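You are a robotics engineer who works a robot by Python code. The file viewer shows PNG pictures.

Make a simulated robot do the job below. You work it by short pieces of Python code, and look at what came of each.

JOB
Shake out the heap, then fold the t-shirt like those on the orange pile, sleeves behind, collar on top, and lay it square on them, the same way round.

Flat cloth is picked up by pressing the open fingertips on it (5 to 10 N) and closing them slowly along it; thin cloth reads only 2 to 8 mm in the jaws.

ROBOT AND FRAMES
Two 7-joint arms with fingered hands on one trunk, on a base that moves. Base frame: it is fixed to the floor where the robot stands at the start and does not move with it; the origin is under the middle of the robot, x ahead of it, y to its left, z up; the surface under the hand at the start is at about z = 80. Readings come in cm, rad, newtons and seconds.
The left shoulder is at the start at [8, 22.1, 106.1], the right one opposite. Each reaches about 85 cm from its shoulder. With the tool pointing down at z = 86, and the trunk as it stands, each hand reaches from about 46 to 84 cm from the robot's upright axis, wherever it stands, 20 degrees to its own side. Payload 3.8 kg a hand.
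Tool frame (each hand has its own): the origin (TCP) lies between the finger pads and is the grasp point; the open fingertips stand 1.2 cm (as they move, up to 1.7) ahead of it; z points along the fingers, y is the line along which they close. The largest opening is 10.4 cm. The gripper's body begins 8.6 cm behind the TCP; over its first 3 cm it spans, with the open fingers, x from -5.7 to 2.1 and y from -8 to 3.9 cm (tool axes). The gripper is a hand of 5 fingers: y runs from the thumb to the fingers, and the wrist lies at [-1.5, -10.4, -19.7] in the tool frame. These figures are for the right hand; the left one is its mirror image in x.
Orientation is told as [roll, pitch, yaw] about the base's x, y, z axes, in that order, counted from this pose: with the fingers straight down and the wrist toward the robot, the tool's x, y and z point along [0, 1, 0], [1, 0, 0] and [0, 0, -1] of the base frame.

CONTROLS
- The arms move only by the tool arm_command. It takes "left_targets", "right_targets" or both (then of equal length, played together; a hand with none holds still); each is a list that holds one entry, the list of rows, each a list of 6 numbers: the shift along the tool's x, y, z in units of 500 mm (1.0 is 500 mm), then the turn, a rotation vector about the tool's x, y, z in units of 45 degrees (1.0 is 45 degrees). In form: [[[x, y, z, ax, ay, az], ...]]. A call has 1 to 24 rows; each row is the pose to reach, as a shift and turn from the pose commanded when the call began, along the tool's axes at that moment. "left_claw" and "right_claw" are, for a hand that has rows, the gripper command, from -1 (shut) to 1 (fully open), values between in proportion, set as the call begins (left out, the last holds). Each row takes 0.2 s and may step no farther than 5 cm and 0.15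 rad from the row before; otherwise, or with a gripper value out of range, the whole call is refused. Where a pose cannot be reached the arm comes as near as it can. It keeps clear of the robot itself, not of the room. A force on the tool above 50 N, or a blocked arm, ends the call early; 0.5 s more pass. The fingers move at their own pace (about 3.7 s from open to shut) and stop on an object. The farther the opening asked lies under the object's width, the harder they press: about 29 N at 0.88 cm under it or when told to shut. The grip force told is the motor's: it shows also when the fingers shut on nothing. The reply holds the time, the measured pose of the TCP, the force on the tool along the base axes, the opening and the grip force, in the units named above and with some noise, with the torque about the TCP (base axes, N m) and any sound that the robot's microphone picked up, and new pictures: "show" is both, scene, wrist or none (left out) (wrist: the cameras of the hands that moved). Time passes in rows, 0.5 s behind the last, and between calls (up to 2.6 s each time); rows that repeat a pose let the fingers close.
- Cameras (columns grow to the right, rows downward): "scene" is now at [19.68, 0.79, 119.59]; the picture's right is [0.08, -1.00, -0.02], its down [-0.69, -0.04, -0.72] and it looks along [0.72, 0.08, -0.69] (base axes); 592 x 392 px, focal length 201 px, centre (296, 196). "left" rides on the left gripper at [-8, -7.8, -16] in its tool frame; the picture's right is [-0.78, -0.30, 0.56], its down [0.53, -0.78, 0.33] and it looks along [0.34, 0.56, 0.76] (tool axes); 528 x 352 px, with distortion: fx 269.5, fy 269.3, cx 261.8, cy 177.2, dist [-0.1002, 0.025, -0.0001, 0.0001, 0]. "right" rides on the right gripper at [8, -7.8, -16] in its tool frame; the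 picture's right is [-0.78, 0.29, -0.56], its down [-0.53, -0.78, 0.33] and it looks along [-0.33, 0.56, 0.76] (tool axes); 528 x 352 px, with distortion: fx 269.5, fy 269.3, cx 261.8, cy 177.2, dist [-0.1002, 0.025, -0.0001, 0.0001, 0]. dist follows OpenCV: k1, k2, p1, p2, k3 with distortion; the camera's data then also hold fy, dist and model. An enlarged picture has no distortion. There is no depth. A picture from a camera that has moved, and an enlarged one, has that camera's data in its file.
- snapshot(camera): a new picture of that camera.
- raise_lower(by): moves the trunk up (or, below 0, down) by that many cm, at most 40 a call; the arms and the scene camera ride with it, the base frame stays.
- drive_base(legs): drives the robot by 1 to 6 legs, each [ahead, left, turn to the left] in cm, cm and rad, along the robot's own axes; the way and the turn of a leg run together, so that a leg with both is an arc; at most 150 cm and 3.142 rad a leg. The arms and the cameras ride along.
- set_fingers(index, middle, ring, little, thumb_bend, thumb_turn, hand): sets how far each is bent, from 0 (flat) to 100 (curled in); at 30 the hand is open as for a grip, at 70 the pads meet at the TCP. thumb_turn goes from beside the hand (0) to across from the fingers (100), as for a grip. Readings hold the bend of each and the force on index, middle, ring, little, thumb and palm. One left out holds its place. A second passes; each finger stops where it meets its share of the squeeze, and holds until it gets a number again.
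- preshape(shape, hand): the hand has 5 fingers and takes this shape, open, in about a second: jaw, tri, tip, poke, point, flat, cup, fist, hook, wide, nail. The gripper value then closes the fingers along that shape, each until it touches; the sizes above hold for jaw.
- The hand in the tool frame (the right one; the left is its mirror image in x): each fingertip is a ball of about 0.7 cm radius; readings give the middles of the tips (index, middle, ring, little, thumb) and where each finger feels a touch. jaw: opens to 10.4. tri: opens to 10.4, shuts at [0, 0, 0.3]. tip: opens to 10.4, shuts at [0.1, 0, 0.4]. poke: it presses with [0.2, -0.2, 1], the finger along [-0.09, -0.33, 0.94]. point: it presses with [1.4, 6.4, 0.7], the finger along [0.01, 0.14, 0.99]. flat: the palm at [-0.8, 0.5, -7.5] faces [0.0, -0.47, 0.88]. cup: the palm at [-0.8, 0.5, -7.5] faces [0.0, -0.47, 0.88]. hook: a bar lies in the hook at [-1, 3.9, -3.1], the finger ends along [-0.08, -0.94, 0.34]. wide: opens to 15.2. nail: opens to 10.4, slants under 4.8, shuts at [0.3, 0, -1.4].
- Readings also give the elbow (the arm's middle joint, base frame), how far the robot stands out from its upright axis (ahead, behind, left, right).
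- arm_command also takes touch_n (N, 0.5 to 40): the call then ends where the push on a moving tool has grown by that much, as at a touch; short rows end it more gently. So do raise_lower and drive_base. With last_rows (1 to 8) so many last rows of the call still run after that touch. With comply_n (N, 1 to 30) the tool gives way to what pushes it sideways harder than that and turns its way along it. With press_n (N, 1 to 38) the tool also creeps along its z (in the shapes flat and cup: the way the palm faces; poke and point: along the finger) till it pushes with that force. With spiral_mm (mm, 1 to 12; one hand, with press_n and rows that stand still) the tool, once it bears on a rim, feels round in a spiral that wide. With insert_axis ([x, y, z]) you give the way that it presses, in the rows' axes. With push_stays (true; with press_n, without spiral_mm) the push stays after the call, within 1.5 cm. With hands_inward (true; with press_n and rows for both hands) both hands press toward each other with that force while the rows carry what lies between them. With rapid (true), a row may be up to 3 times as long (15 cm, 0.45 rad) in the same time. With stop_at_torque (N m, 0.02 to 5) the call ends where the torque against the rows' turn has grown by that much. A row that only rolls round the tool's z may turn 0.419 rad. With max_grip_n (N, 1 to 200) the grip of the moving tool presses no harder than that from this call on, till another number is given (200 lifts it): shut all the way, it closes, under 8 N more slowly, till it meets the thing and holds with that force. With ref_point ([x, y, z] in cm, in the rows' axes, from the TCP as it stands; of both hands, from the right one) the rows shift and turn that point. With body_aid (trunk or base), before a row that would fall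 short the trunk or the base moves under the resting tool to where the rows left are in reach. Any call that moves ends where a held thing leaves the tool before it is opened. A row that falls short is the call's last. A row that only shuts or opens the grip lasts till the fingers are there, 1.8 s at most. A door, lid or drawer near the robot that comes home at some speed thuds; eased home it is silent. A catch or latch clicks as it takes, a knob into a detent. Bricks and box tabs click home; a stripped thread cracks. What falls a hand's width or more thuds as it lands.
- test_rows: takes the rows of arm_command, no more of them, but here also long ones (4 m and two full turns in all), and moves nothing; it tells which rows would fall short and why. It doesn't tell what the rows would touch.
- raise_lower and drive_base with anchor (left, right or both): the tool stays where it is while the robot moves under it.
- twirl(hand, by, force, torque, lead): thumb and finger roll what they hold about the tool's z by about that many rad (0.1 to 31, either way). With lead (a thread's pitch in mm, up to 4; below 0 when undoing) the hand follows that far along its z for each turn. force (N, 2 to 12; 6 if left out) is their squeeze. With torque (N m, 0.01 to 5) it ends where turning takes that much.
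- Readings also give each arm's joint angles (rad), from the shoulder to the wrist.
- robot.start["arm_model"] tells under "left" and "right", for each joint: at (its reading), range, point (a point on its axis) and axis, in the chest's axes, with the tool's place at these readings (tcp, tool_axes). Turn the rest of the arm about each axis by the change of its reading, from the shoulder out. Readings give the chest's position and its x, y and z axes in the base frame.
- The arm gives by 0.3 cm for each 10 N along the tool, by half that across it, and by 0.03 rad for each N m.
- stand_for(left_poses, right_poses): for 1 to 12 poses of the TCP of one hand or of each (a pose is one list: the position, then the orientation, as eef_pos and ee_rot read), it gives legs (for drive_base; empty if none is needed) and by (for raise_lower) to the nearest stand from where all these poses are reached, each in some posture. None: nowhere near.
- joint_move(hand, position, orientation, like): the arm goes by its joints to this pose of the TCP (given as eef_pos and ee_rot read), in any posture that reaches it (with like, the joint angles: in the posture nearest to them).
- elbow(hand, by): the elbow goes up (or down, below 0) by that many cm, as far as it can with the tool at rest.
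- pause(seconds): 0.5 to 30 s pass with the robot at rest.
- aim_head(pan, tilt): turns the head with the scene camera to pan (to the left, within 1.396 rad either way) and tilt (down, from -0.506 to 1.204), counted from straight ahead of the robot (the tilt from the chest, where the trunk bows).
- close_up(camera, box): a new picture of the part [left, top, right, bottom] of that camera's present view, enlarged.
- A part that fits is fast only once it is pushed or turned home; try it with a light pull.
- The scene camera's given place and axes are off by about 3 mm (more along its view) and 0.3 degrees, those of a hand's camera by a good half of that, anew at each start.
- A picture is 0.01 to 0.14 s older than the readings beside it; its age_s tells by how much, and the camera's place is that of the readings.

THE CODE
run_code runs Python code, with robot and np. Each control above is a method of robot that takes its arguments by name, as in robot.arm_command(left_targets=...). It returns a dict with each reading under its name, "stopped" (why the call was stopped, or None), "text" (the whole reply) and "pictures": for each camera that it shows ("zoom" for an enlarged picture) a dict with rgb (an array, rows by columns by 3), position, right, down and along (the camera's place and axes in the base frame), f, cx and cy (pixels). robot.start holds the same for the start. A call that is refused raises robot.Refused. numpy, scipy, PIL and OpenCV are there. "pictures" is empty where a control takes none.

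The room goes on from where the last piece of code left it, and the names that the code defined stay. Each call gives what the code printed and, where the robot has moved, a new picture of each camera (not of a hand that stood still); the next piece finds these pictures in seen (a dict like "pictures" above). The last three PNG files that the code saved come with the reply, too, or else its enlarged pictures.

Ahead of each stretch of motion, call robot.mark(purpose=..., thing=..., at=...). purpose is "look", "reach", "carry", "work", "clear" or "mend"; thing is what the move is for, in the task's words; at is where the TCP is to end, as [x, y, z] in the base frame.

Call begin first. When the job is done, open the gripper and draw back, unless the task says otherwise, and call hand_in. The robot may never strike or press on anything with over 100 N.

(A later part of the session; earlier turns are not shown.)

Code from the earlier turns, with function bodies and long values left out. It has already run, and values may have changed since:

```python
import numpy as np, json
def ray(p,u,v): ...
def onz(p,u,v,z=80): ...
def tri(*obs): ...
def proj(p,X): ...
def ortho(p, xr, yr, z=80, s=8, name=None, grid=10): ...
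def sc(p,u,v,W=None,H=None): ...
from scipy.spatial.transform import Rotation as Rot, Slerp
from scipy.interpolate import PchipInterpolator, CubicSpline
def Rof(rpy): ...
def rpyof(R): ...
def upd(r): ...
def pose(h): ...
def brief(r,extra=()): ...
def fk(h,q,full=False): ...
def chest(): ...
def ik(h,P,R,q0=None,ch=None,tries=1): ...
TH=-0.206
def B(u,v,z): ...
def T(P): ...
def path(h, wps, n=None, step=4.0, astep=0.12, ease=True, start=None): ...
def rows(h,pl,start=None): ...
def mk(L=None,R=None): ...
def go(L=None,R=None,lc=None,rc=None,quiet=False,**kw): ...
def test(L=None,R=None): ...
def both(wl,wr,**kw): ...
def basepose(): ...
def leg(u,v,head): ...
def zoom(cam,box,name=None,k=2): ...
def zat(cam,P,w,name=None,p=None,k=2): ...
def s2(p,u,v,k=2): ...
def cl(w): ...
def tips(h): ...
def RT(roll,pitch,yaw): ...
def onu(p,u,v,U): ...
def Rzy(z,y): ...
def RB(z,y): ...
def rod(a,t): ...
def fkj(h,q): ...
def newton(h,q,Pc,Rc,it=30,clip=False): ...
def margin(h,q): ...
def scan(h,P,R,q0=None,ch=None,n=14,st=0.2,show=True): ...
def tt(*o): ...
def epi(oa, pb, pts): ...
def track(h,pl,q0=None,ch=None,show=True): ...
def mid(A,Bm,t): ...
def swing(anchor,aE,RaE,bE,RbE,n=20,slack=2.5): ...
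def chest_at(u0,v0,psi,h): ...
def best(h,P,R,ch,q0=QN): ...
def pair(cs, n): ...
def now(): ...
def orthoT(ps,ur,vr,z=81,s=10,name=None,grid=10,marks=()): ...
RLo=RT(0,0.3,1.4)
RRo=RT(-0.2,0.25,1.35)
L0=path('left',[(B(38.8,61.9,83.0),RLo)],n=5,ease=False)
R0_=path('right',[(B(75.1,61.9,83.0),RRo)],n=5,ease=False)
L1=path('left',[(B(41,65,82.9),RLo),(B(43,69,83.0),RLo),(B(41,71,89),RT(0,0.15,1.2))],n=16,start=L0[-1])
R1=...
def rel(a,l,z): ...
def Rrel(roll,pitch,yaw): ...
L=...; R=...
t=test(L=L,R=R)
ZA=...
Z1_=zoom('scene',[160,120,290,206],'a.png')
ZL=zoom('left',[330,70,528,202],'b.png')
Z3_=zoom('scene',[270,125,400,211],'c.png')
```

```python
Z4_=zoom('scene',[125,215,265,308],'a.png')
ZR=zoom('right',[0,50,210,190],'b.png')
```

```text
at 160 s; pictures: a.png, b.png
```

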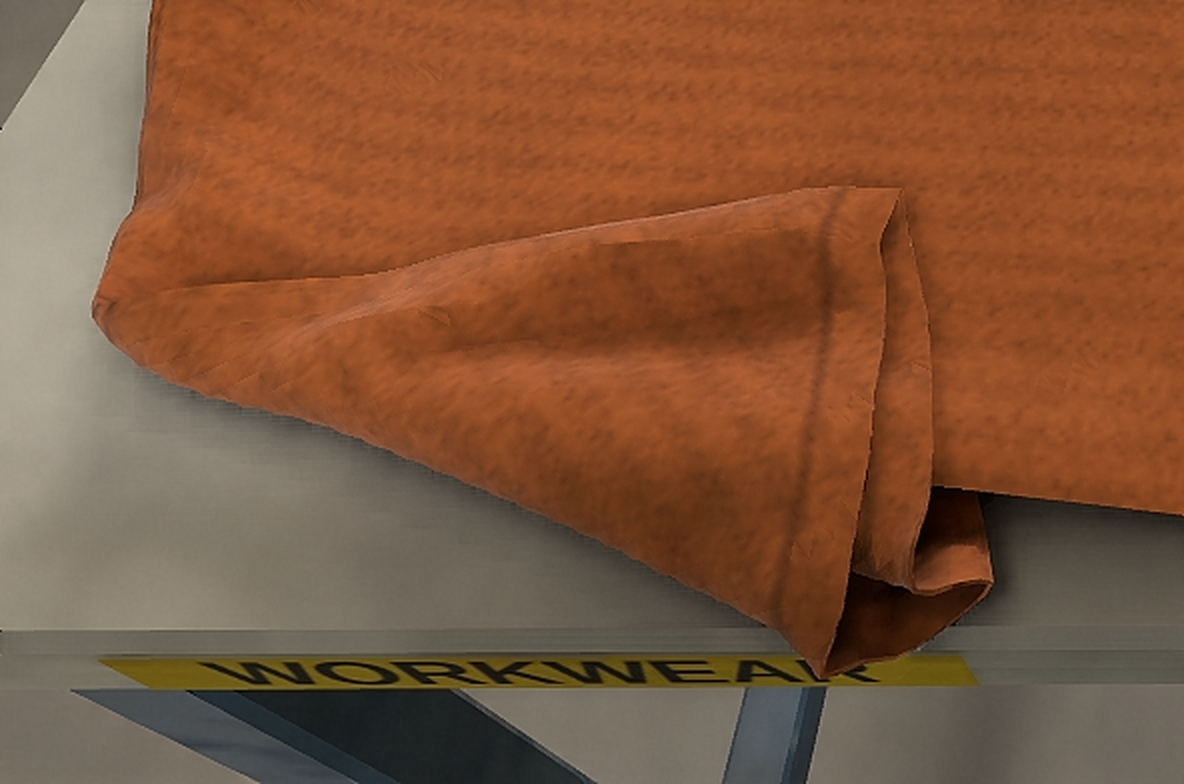

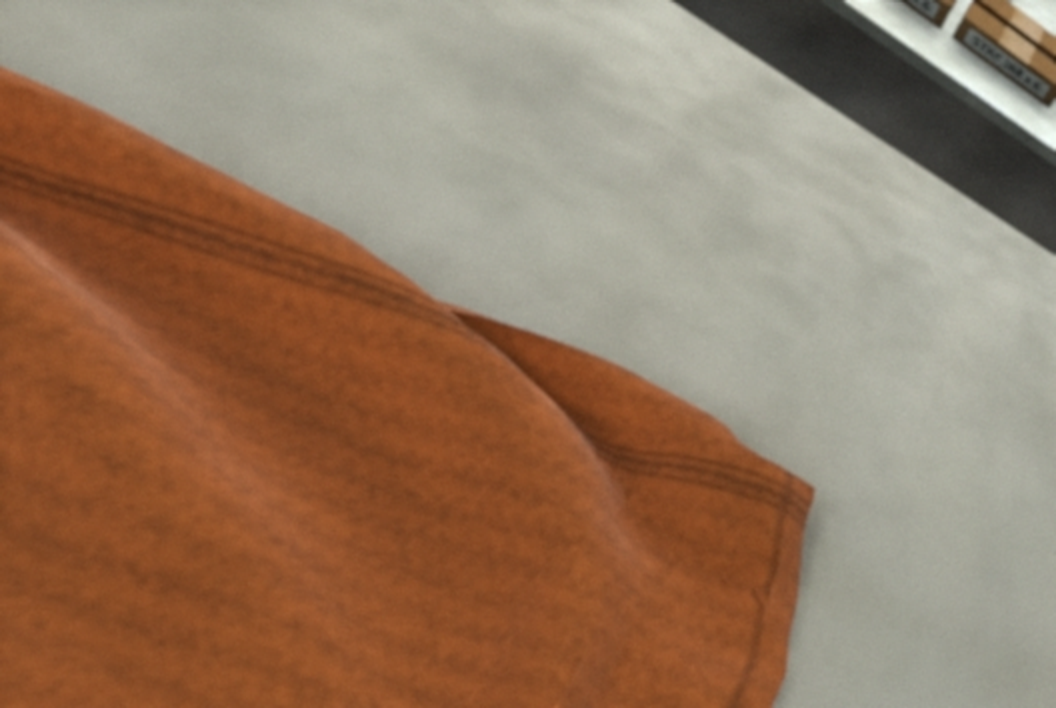

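```python
print('sleeve tip',tt(s2(Z1_,920,142),s2(ZL,572,130)))
print('sleeve tip near',tt(s2(Z1_,940,195),s2(ZL,648,162)))
print('stitch',tt(s2(Z1_,903,185),s2(ZL,597,175)))
print('low cuff',tt(s2(Z1_,1033,196),s2(ZL,865,92)))
print('low pleat',tt(s2(Z1_,905,292),s2(ZL,785,262)))
print('shoulder pt',tt(s2(Z1_,408,245),s2(ZL,150,515)))
print('hem corner',tt(s2(Z3_,950,178),s2(ZR,812,490)))
print('seam/stitch',tt(s2(Z3_,940,192),s2(ZR,785,497)))
print('mark',tt(s2(Z3_,985,278),s2(ZR,760,597)))
print('ridge',tt(s2(Z3_,625,180),s2(ZR,450,318)))
LS=seen['left']
print('neck far',tt(s2(ZA,205,233),(LS,335,237)),'neck near',tt(s2(ZA,123,339),(LS,342,331)))
for nm,q in dict(hemN=(1005,561),hemM=(900,315),shN=(107,480),side1=(600,560),side2=(425,545),cuffN=(365,603),cuffI=(386,437)).items():
    print(nm,T(onz(*s2(ZA,*q),81)).round(1),T(onz(*s2(ZA,*q),83)).round(1))
```

```text
sleeve tip ([81.4, 43.9, 82.8], [0.09, 0.09])
sleeve tip near ([79.0, 42.9, 82.1], [0.01, 0.01])
stitch ([79.1, 44.3, 82.5], [0.01, 0.01])
low cuff ([75.3, 39.0, 84.3], [0.13, 0.13])
low pleat ([71.3, 43.1, 83.4], [0.21, 0.21])
shoulder pt ([72.5, 60.6, 84.2], [0.05, 0.05])
hem corner ([78.5, 4.2, 81.3], [0.33, 0.33])
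seam/stitch ([77.2, 5.1, 81.6], [0.33, 0.33])
mark ([72.8, 4.3, 80.8], [0.29, 0.29])
ridge ([77.2, 17.0, 82.1], [0.27, 0.27])
neck far ([62.1, 67.5, 84.2], [0.03, 0.03]) neck near ([49.9, 69.6, 83.1], [0.17, 0.17])
hemN [32.   3.6 81. ] [31.3  5.  83. ]
hemM [54.   2.5 81. ] [52.2  4.  83. ]
shN [38.2 66.2 81. ] [37.2 64.5 83. ]
side1 [32.2 30.5 81. ] [31.5 30.5 83. ]
side2 [33.3 42.3 81. ] [32.5 41.7 83. ]
cuffN [29.7 45.4 81. ] [29.1 44.8 83. ]
cuffI [41.6 46.7 81. ] [40.4 45.9 83. ]
at 160 s; pictures: none, as the robot has not moved
```

```python
for u0 in(0,3,5):
    ch=chest_at(u0,32,0,1.7)
    print(u0,[best('left',B(*p),RT(0,pt,yw),ch)[0] for p,pt,yw in [((80,46,82),-0.1,0.2),((80,46,82),-0.2,0.2),((86,55,92),-0.5,0),((88,57,90),-0.6,0),((49.5,57.5,83),-0.5,0)]],
      [best('right',B(*p),RT(0,pt,yw),ch)[0] for p,pt,yw in [((77.5,6,81.8),0,0),((77.5,6,81.8),-0.1,0),((80,4,84),-0.2,0),((60.5,5,83),-0.5,0)]])
print(chest()[0],chest_at(0,31.8,0,1.7)[0])
```

```text
0 [0.49, 0.64, 0.67, 0.46, 0.08] [0.66, 0.85, 0.77, 0.46]
3 [0.72, 0.78, 0.97, 0.85, -0.01] [0.96, 1.08, 1.03, 0.35]
5 [0.8, 0.85, 1.05, 1.02, -0.07] [1.06, 1.09, 1.16, 0.28]
[  9.62  30.57 109.06] [  9.85622165  30.42727417 108.82225   ]
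at 160 s; pictures: none, as the robot has not moved
```

```python
robot.mark(purpose='reach',thing='t-shirt: far sleeve and hem corner',at=B(80,45.4,82.3).tolist())
RLs=RT(0,-0.15,0.25);RRs=RT(0,0,0)
L,R=both([(B(72,52,95),RT(0,-0.25,0.2)),(B(79.9,45.4,86.3),RLs)],[(B(70,4,94),RT(0,-0.15,-0.05)),(B(77.3,6.4,85),RRs)],step=3.2)
t=test(L=L,R=R)
if 'fall short' not in t['text']:
    r=go(L=L,R=R,lc=cl(3.6),rc=cl(4.2),show='both')
    ZL=zoom('left',[190,160,400,300],'a.png');ZR=zoom('right',[130,160,340,300],'b.png')
    print(r['left_joint angles'],r['right_joint angles'])
```

```text
every row is in reach
left fingertips at the last pose, as now bent (base frame): [[90.7, 27.5, 86.3], [90.7, 29.2, 86.3], [90.5, 30.9, 86.7], [90.5, 32.3, 87.9], [84.3, 27.9, 85.4]]
right fingertips at the last pose, as now bent (base frame): [[80.2, -9.7, 84.5], [79.8, -11.3, 84.5], [79.5, -12.9, 84.9], [79.4, -14.5, 86.1], [73.7, -8.9, 84.6]]
t 164.0 stopped: None
  left [87.52, 28.0, 86.25] [0.0, -0.152, 0.047] F [0.3, -0.2, 0.0] w 3.56 gf 0.0 ff [0.0, 0.0, 0.0, 0.1, 0.0, 0.1]
  right [76.94, -9.63, 84.93] [-0.002, -0.002, -0.21] F [-0.3, 0.1, 0.2] w 4.17 gf 0.1 ff [0.1, 0.0, 0.1, 0.0, 0.0, 0.0]
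  | left joints allow a turn about the tool's z of: [0.698, -0.349]
  | right joints allow a turn about the tool's z of: [0.698, -0.349]
[1.716, 0.185, -1.56, 0.668, 0.901, -0.967, 0.96] [1.515, 0.387, -0.958, 0.707, 0.876, -1.054, 0.234]
at 164 s; pictures: scene, right, left, a.png, b.png
```

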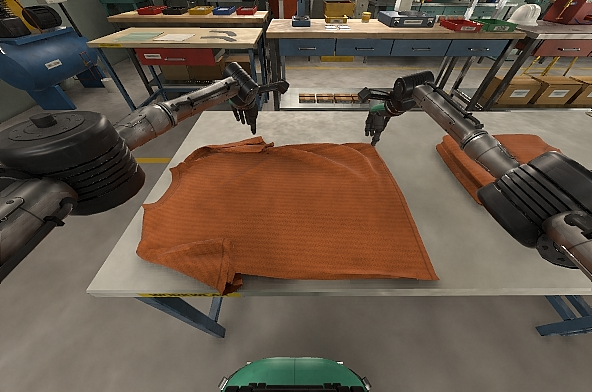

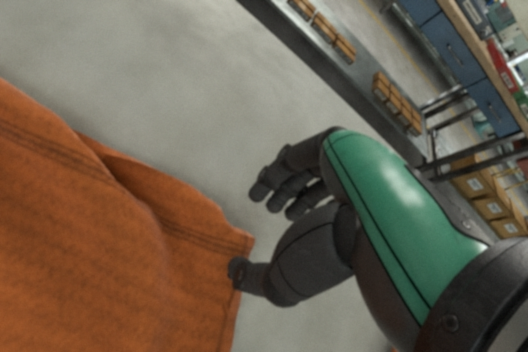

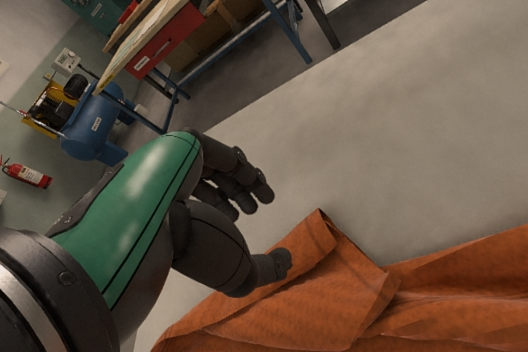

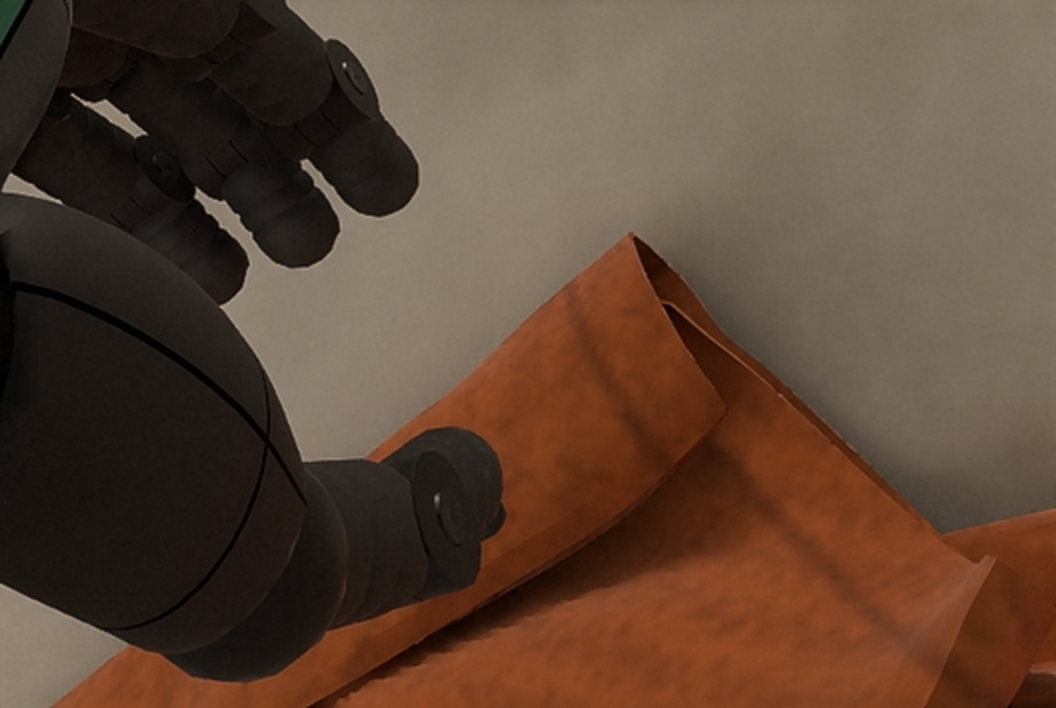

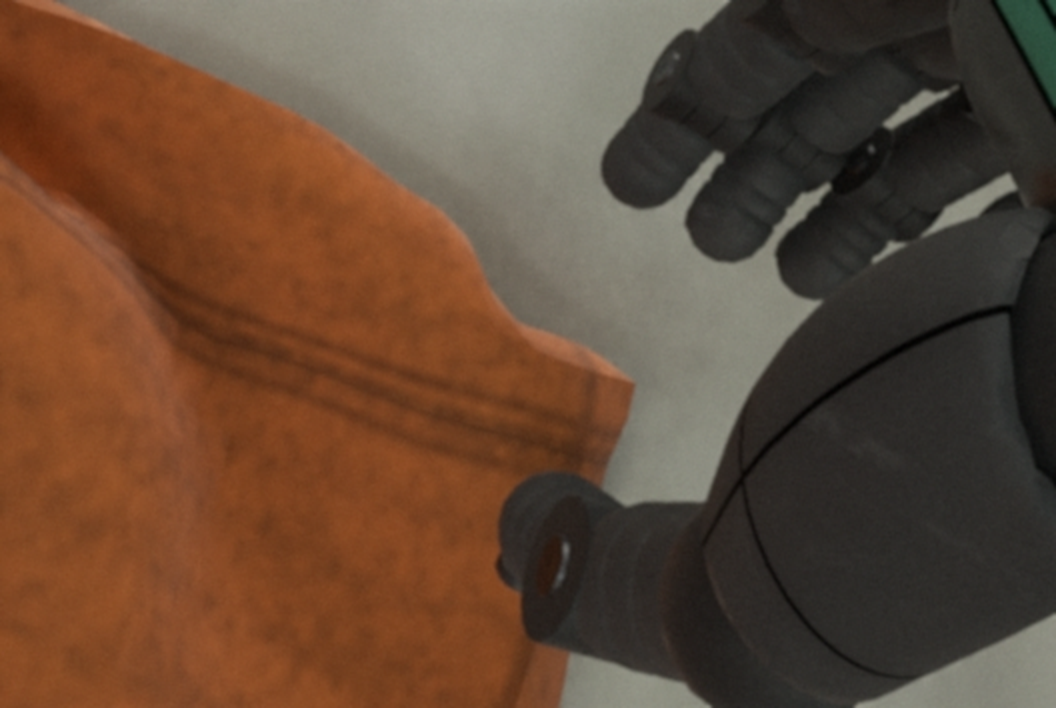

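```python
print('sleeve tip',tt(s2(Z1_,920,142),s2(ZL,632,233)),'near',tt(s2(Z1_,940,195),s2(ZL,725,410)))
print('hem corner',tt(s2(Z3_,950,178),s2(ZR,632,382)),'seam',tt(s2(Z3_,940,192),s2(ZR,585,447)))
print([T(x).round(1).tolist() for x in tips('left')]);print([T(x).round(1).tolist() for x in tips('right')])
```

```text
sleeve tip ([83.1, 43.8, 81.7], [0.45, 0.45]) near ([79.6, 42.6, 81.5], [0.42, 0.42])
hem corner ([78.3, 4.1, 81.1], [0.01, 0.01]) seam ([76.6, 5.0, 81.6], [0.11, 0.11])
[[82.5, 45.4, 86.3], [82.2, 47.0, 86.2], [81.7, 48.6, 86.6], [81.4, 50.0, 87.9], [77.6, 44.7, 85.5]]
[[80.1, 6.9, 84.6], [80.1, 5.2, 84.5], [80.2, 3.6, 84.9], [80.4, 1.9, 86.2], [74.4, 6.3, 84.7]]
at 164 s; pictures: none, as the robot has not moved
```

```python
L,R=both([(B(80.6,45.6,82.7),RLs)],[(B(77.2,6.3,82.3),RRs)],step=1.0)
r=go(L=L,R=R,quiet=True)
r=go(L=[L[-1]]*5,R=[R[-1]]*5,press_n=5,show='wrist')
print([T(x).round(1).tolist() for x in tips('left')]);print([T(x).round(1).tolist() for x in tips('right')])
```

```text
t 166.7 stopped: None
  left [88.29, 28.16, 81.77] [0.002, -0.143, 0.037] F [0.6, -0.3, -0.2] w 3.56 gf 0.1 ff [0.1, 0.1, 0.0, 0.0, 0.1, 0.1]
  right [76.84, -9.62, 81.7] [0.0, 0.0, -0.209] F [-0.3, 0.0, 4.5] w 4.21 gf 0.0 ff [0.0, 0.0, 0.1, 0.0, 0.0, 0.1]
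  | left joints allow a turn about the tool's z of: [0.524, -0.175]
  | right joints allow a turn about the tool's z of: [0.698, -0.349]
[[83.2, 45.7, 81.8], [82.9, 47.3, 81.7], [82.4, 48.8, 82.2], [82.1, 50.3, 83.4], [78.3, 45.0, 81.1]]
[[80.0, 6.9, 81.3], [80.0, 5.2, 81.3], [80.1, 3.6, 81.7], [80.3, 1.9, 82.9], [74.3, 6.2, 81.4]]
at 167 s; pictures: scene, right, left
```

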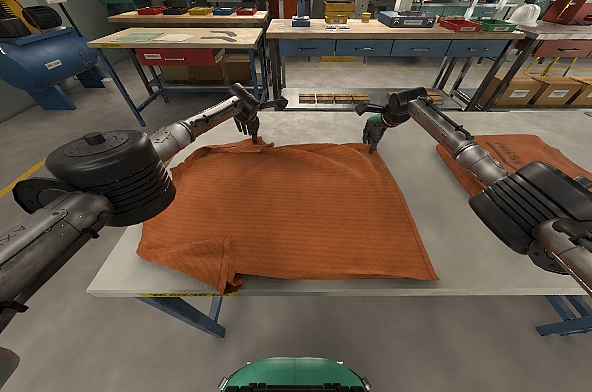

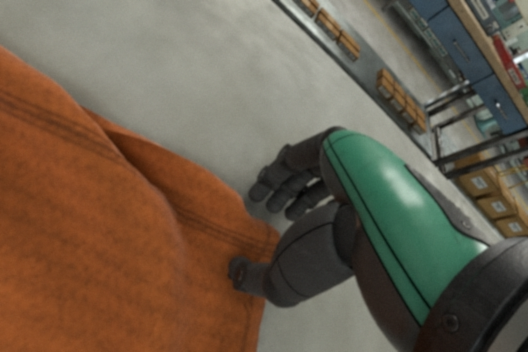

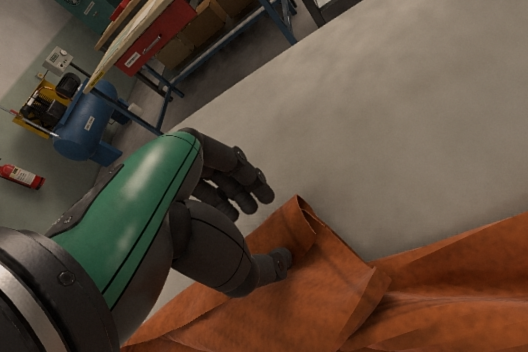

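```python
def hold(h,n): return [pose(h)]*n
r=go(L=hold('left',4),R=hold('right',4),press_n=5)
r=go(L=hold('left',8),R=hold('right',8),press_n=5,lc=-1,rc=-1,show='wrist')
ZL=zoom('left',[190,160,400,300],'a.png');ZR=zoom('right',[130,160,340,300],'b.png')
```

```text
t 168.0 stopped: None
  left [88.44, 28.15, 81.06] [0.002, -0.141, 0.037] F [0.5, -0.1, 3.6] w 3.47 gf 0.1 ff [0.0, 0.0, 0.0, 0.0, 0.0, 0.0]
  right [76.76, -9.64, 81.75] [0.0, 0.0, -0.209] F [0.1, -0.1, 3.8] w 4.16 gf 0.0 ff [0.0, 0.0, 0.0, 0.0, 0.0, 0.1]
  | left joints allow a turn about the tool's z of: [0.349, 0.0]
  | right joints allow a turn about the tool's z of: [0.698, -0.349]
t 171.6 stopped: None
  left [88.46, 28.2, 80.92] [0.002, -0.146, 0.037] F [1.0, -0.4, 5.2] w 0.0 gf 29.0 ff [0.1, 0.1, 0.1, 0.0, 0.0, 0.0]
  right [76.77, -9.55, 81.78] [0.0, -0.003, -0.209] F [-0.5, 1.1, 4.5] w 0.0 gf 29.8 ff [0.1, 0.0, 0.0, 0.1, 0.0, 0.0]
  | left joints allow a turn about the tool's z of: [0.349, 0.0]
  | right joints allow a turn about the tool's z of: [0.698, -0.349]
at 172 s; pictures: scene, right, left, a.png, b.png
```

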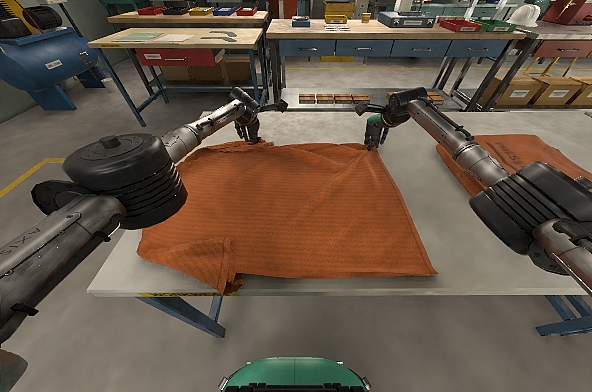

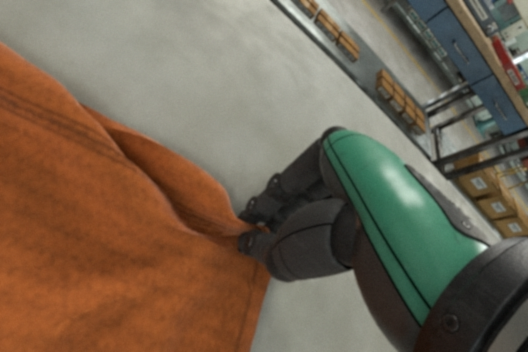

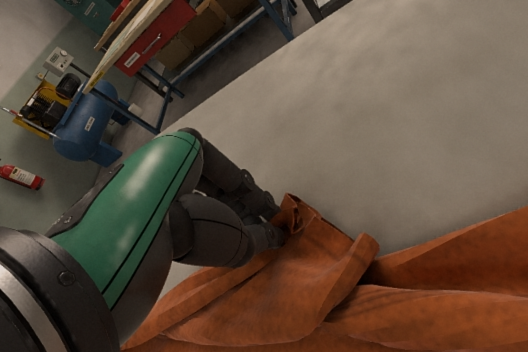

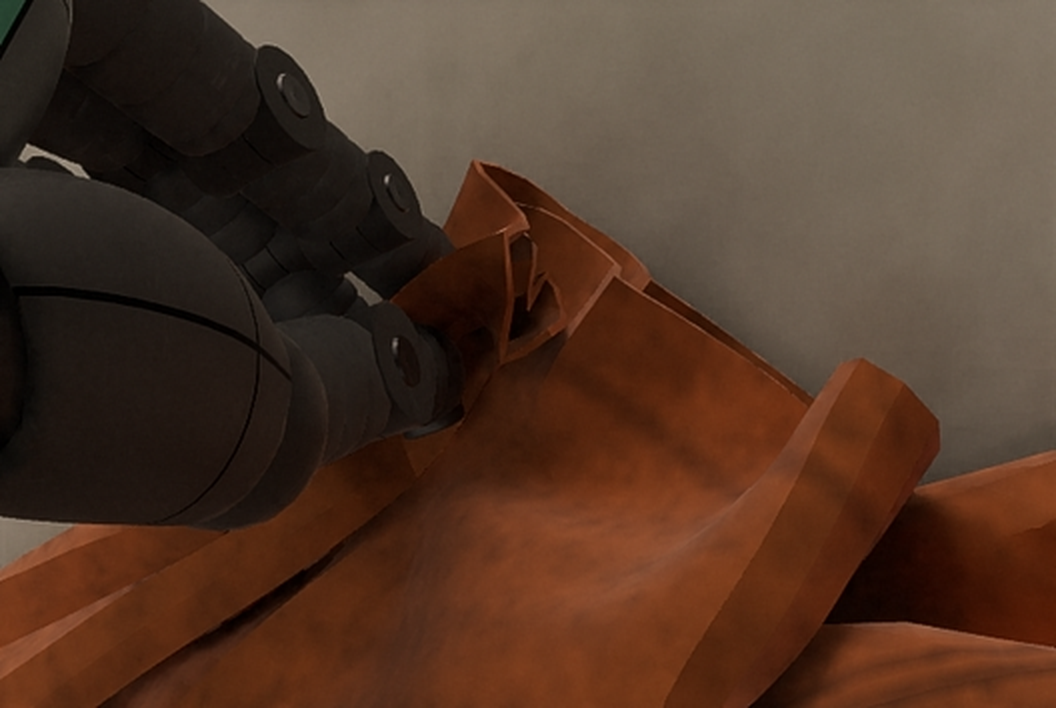

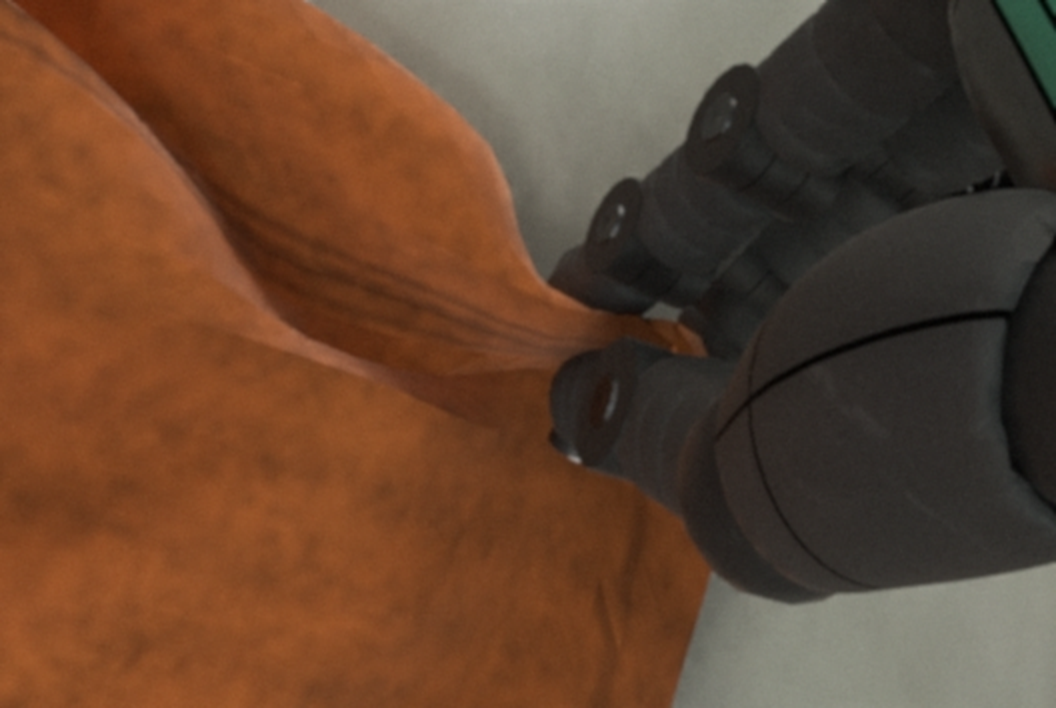

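```python
robot.mark(purpose='work',thing='t-shirt: fold the far side and sleeve over the back',at=B(51,56,83.5).tolist())
L,R=both([(B(82,47.5,85),RT(0,-0.25,0.2)),(B(84.5,53.5,91),RT(0,-0.45,0.15))],[(B(77.2,5.8,83.5),RT(0,-0.05,0)),(B(76.5,5.0,86.5),RT(0,-0.2,0))],step=1.8)
t=test(L=L,R=R)
if 'fall short' not in t['text']:
    r=go(L=L,R=R,show='both');S9=r['pictures']['scene']
    ZA=zoom('scene',[120,90,460,315],'a.png')
    orthoT([S9,ZA],(20,100),(-15,80),name='b.png');
```

```text
every row is in reach
left fingertips at the last pose, as now bent (base frame): [[94.5, 34.4, 90.5], [94.5, 36.1, 90.3], [93.8, 37.9, 90.6], [93.6, 39.4, 91.8], [93.1, 35.1, 89.9]]
right fingertips at the last pose, as now bent (base frame): [[76.5, -10.3, 85.8], [76.0, -12.2, 85.7], [75.3, -13.5, 86.0], [75.1, -15.0, 87.3], [75.0, -10.7, 85.6]]
t 173.8 stopped: None
  left [93.69, 35.0, 90.71] [-0.002, -0.449, -0.049] F [0.5, -1.2, -0.7] w 0.0 gf 28.6 ff [0.0, 0.0, 0.0, 0.0, 0.1, 0.0]
  right [75.96, -10.83, 86.17] [0.003, -0.197, -0.206] F [0.1, 1.5, 0.4] w 0.0 gf 29.2 ff [0.0, 0.0, 0.1, 0.1, 0.0, 0.1]
  | left joints allow a turn about the tool's z of: [0.349, -0.524]
  | right joints allow a turn about the tool's z of: [1.222, -0.873]
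at 174 s; pictures: scene, right, left, a.png, b.png
```

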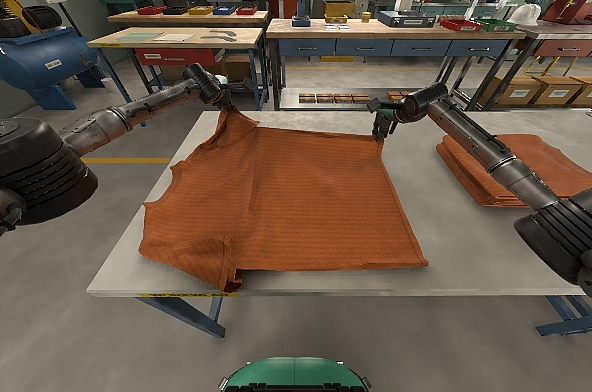

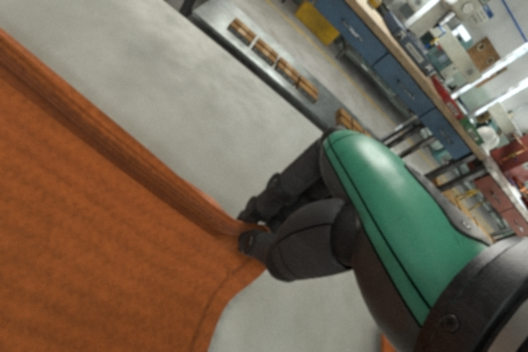

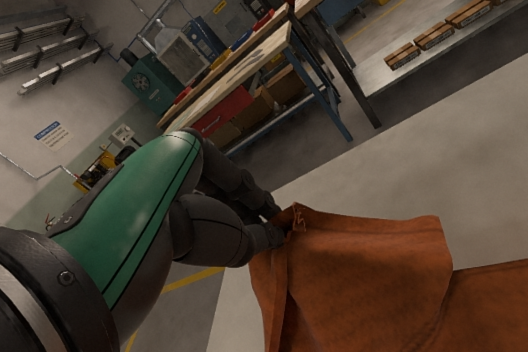

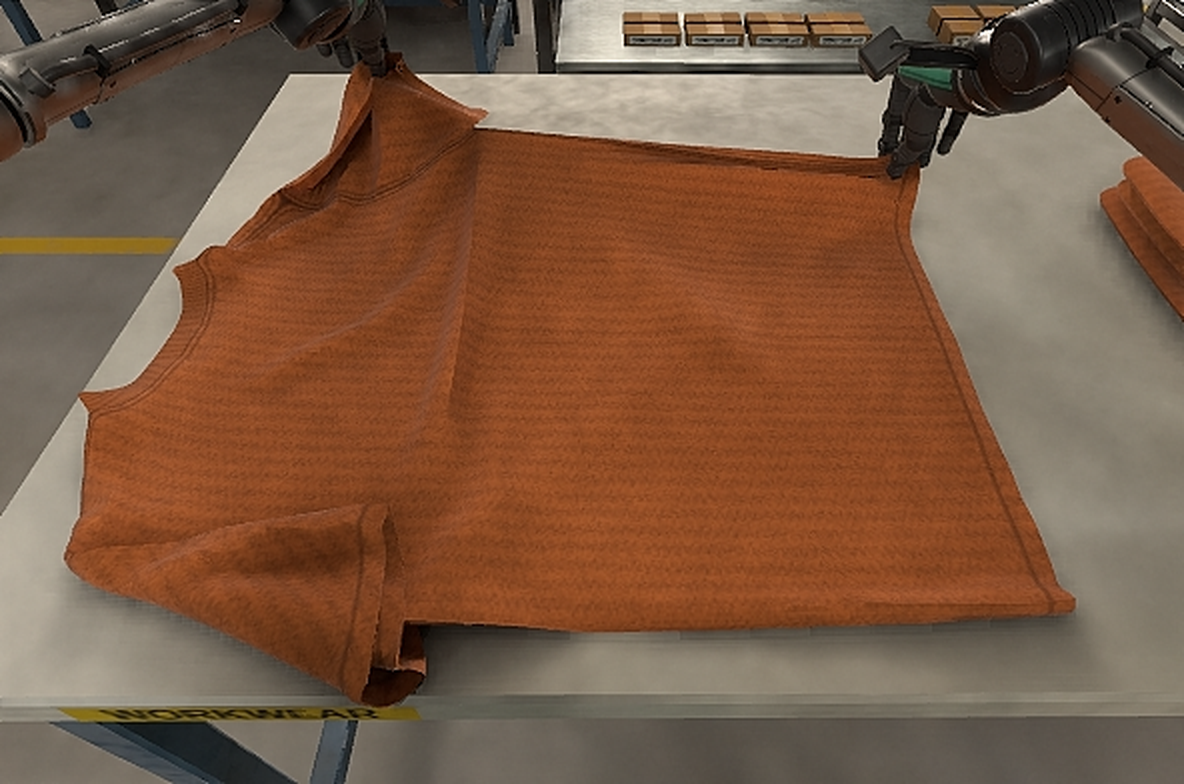

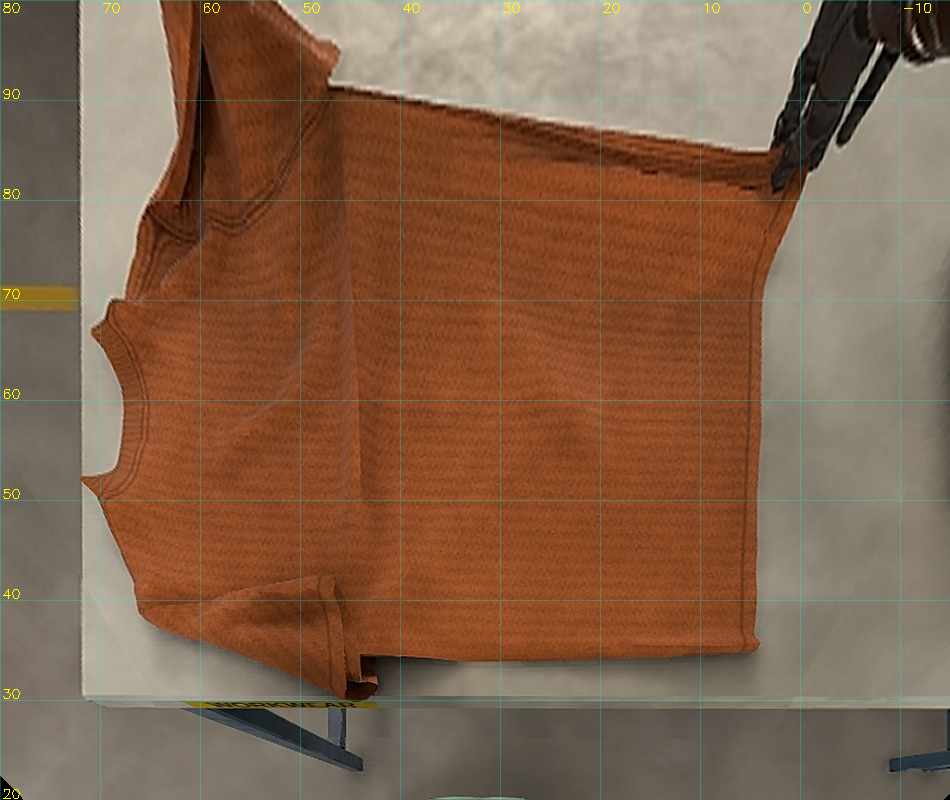

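```python
def arc(uc,rad,v,a,z0=81.3,flat=1.0): return B(uc+rad*np.cos(a),v,z0+flat*rad*np.sin(a))
wl=[(arc(70.3,17.0,53.0,1.0,flat=.95),RT(0,-0.45,0.1)),(arc(70.3,17.0,52.8,1.57,flat=.88),RT(0,-0.45,0.0)),(arc(70.3,16.8,52.8,2.2,flat=.8),RT(0,-0.45,-0.1)),(arc(70.3,16.7,52.8,2.7,flat=.8),RT(0,-0.45,-0.2)),(B(53.8,52.8,84),RT(0,-0.45,-0.25))]
wr=[(arc(71.6,7.0,5.4,1.1,z0=81.8),RT(0,-0.25,0)),(arc(71.6,6.7,5.5,1.57,z0=81.8),RT(0,-0.3,0)),(arc(71.6,6.4,5.5,2.1,z0=81.8),RT(0,-0.38,0)),(arc(71.6,6.2,5.5,2.5,z0=81.8),RT(0,-0.45,0)),(B(65.8,5.5,84),RT(0,-0.5,0))]
def sync(wl,wr,n):
    out=[]
    for h,w in(('left',wl),('right',wr)):
        P0,R0_=pose(h);Ps=np.array([P0]+[x[0] for x in w]);Rs=Rot.from_matrix([R0_]+[x[1] for x in w]);out.append((Ps,Rs))
    seg=np.maximum(np.linalg.norm(np.diff(out[0][0],axis=0),axis=1),np.linalg.norm(np.diff(out[1][0],axis=0),axis=1))+0.5
    s=np.r_[0,np.cumsum(seg)];x=np.linspace(0,1,n+1)[1:];ts=np.clip(((1-np.cos(x*np.pi))/4+x/2)*s[-1],0,s[-1])
    return [list(zip(PchipInterpolator(s,Ps)(ts),Slerp(s,Rs)(ts).as_matrix())) for Ps,Rs in out]
L,R=sync(wl,wr,18)
t=test(L=L,R=R)
if 'fall short' not in t['text']:
    r=go(L=L,R=R,show='both');S9=r['pictures']['scene']
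    ZA=zoom('scene',[120,90,460,315],'a.png')
    orthoT([S9,ZA],(20,100),(-15,80),name='b.png');
```

```text
every row is in reach
left fingertips at the last pose, as now bent (base frame): [[64.0, 40.0, 83.7], [64.6, 41.6, 83.5], [64.7, 43.5, 83.8], [65.1, 44.9, 85.1], [63.0, 41.1, 83.2]]
right fingertips at the last pose, as now bent (base frame): [[66.3, -7.5, 83.7], [65.6, -9.4, 83.7], [64.9, -10.7, 83.8], [64.3, -12.2, 85.1], [64.9, -8.0, 83.3]]
t 178.3 stopped: None
  left [63.47, 40.93, 83.84] [0.0, -0.452, -0.461] F [1.0, -0.9, -0.1] w 0.0 gf 28.7 ff [0.1, 0.1, 0.1, 0.1, 0.1, 0.1]
  right [65.47, -8.07, 83.98] [-0.003, -0.496, -0.206] F [-0.4, 0.2, 0.1] w 0.0 gf 29.1 ff [0.0, 0.1, 0.1, 0.0, 0.0, 0.1]
  | left joints allow a turn about the tool's z of: [0.349, -2.094]
  | right joints allow a turn about the tool's z of: [3.491, -0.524]
at 178 s; pictures: scene, right, left, a.png, b.png
```

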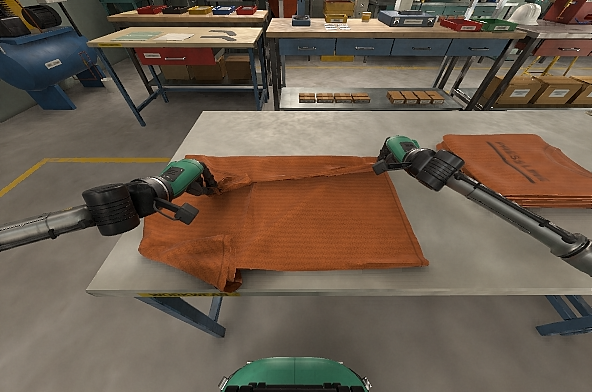

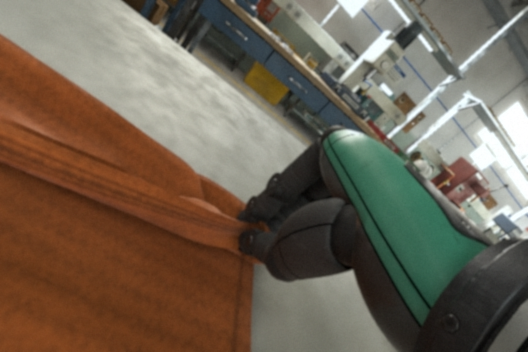

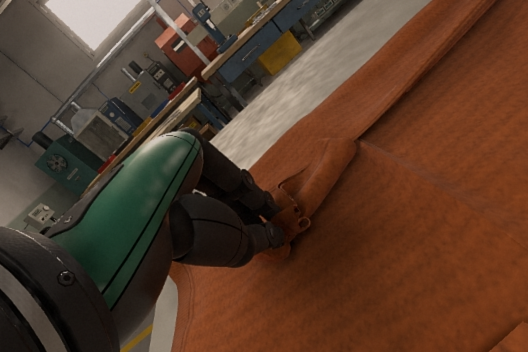

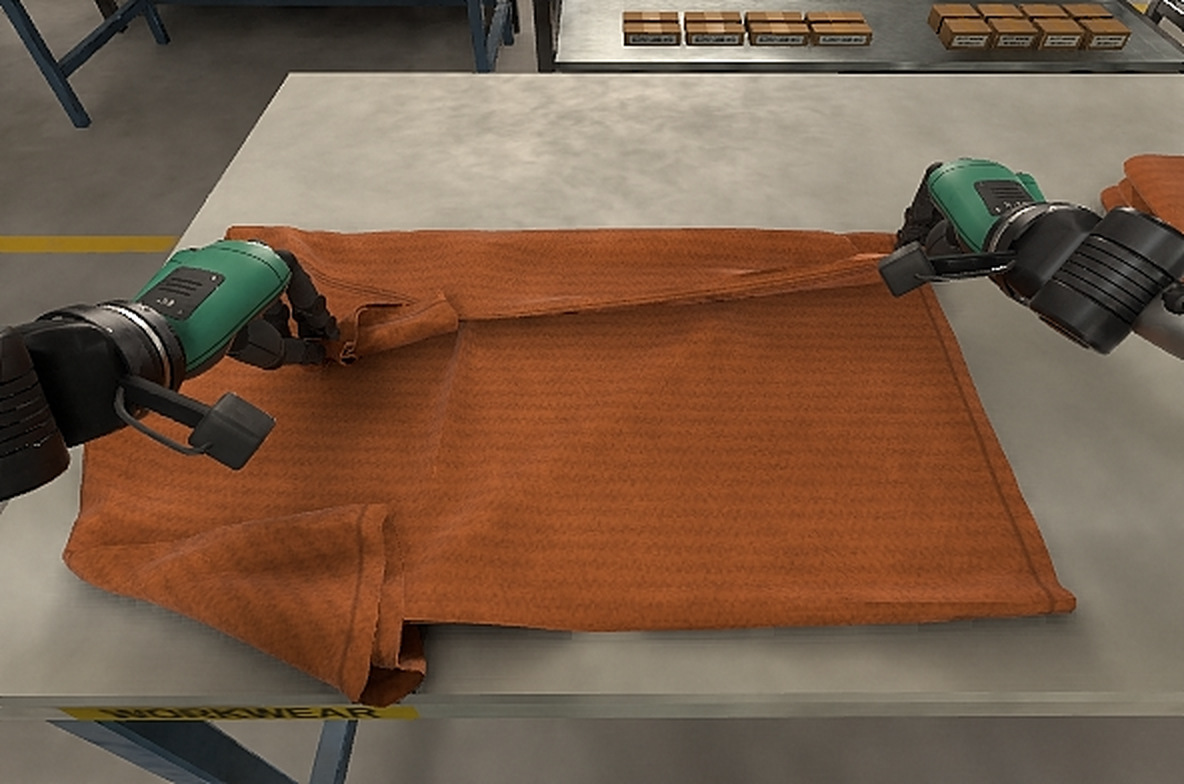

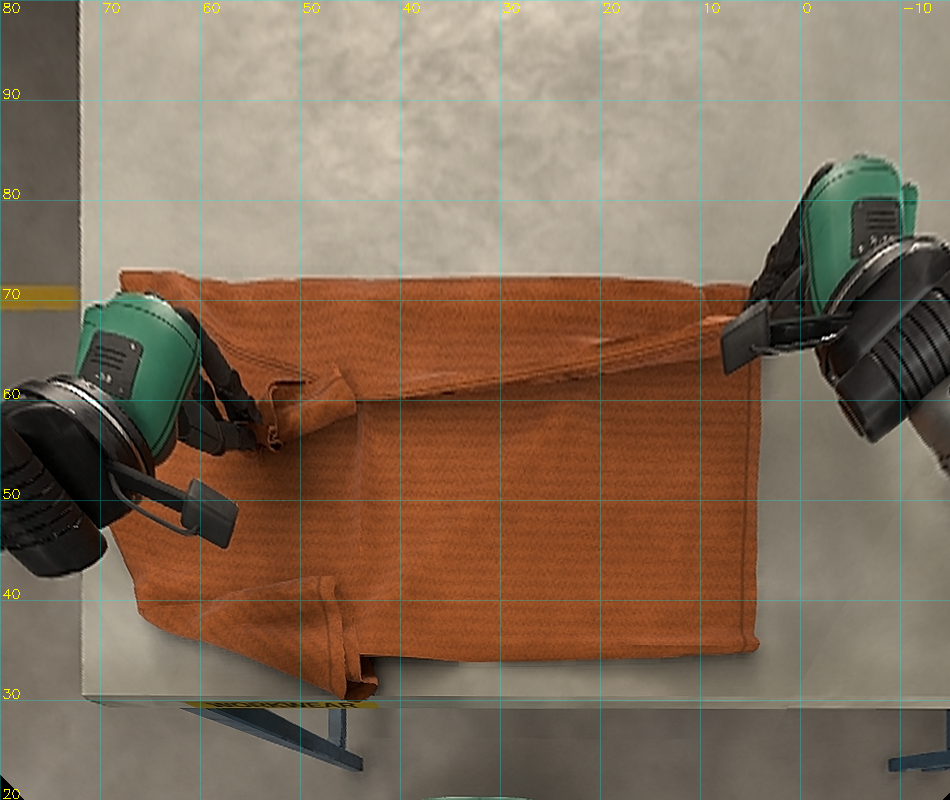

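```python
robot.mark(purpose='clear',thing='t-shirt: let go of the far side',at=B(48,62,97).tolist())
wl=[(B(53.0,52.8,83.2),RT(0,-0.35,-0.25)),(B(50.5,53.5,82.8),RT(0,-0.2,-0.2)),(B(48,55,83.5),RT(0,-0.15,-0.15)),(B(48,62,97),RT(0,-0.1,0))]
wr=[(B(65.0,5.5,83.7),RT(0,-0.35,0)),(B(62.5,5.5,83.3),RT(0,-0.2,0)),(B(59.5,5.3,83.6),RT(0,-0.15,0)),(B(52,0,97),RT(0,-0.1,0))]
L,R=sync(wl,wr,17);L=hold('left',3)+L;R=hold('right',3)+R
t=test(L=L,R=R)
if 'fall short' not in t['text']:
    r=go(L=L,R=R,lc=cl(3),rc=cl(3),show='both');S9=r['pictures']['scene']
    ZA=zoom('scene',[120,90,460,315],'a.png')
    orthoT([S9,ZA],(20,100),(-15,80),name='b.png');
    Z1_=zoom('scene',[140,135,270,221],'c.png')
```

```text
every row is in reach
left fingertips at the last pose, as now bent (base frame): [[60.3, 50.0, 96.6], [60.4, 51.8, 96.5], [60.2, 53.5, 97.1], [60.6, 55.0, 98.3], [58.9, 50.9, 96.6]]
right fingertips at the last pose, as now bent (base frame): [[51.5, -10.1, 96.5], [50.9, -12.0, 96.6], [50.3, -13.3, 96.8], [50.1, -14.9, 98.1], [50.1, -10.6, 96.5]]
t 183.6 stopped: None
  left [59.67, 50.77, 97.11] [0.0, -0.105, -0.207] F [0.6, -0.2, 0.1] w 3.21 gf 0.1 ff [0.0, 0.1, 0.1, 0.0, 0.0, 0.0]
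  right [50.89, -10.71, 96.99] [0.003, -0.105, -0.203] F [-0.3, 0.3, 0.3] w 3.2 gf 0.1 ff [0.1, 0.0, 0.0, 0.1, 0.0, 0.0]
  | left joints allow a turn about the tool's z of: [3.665, -2.269]
  | right joints allow a turn about the tool's z of: [2.618, -3.316]
at 184 s; pictures: scene, right, left, a.png, b.png, c.png
```

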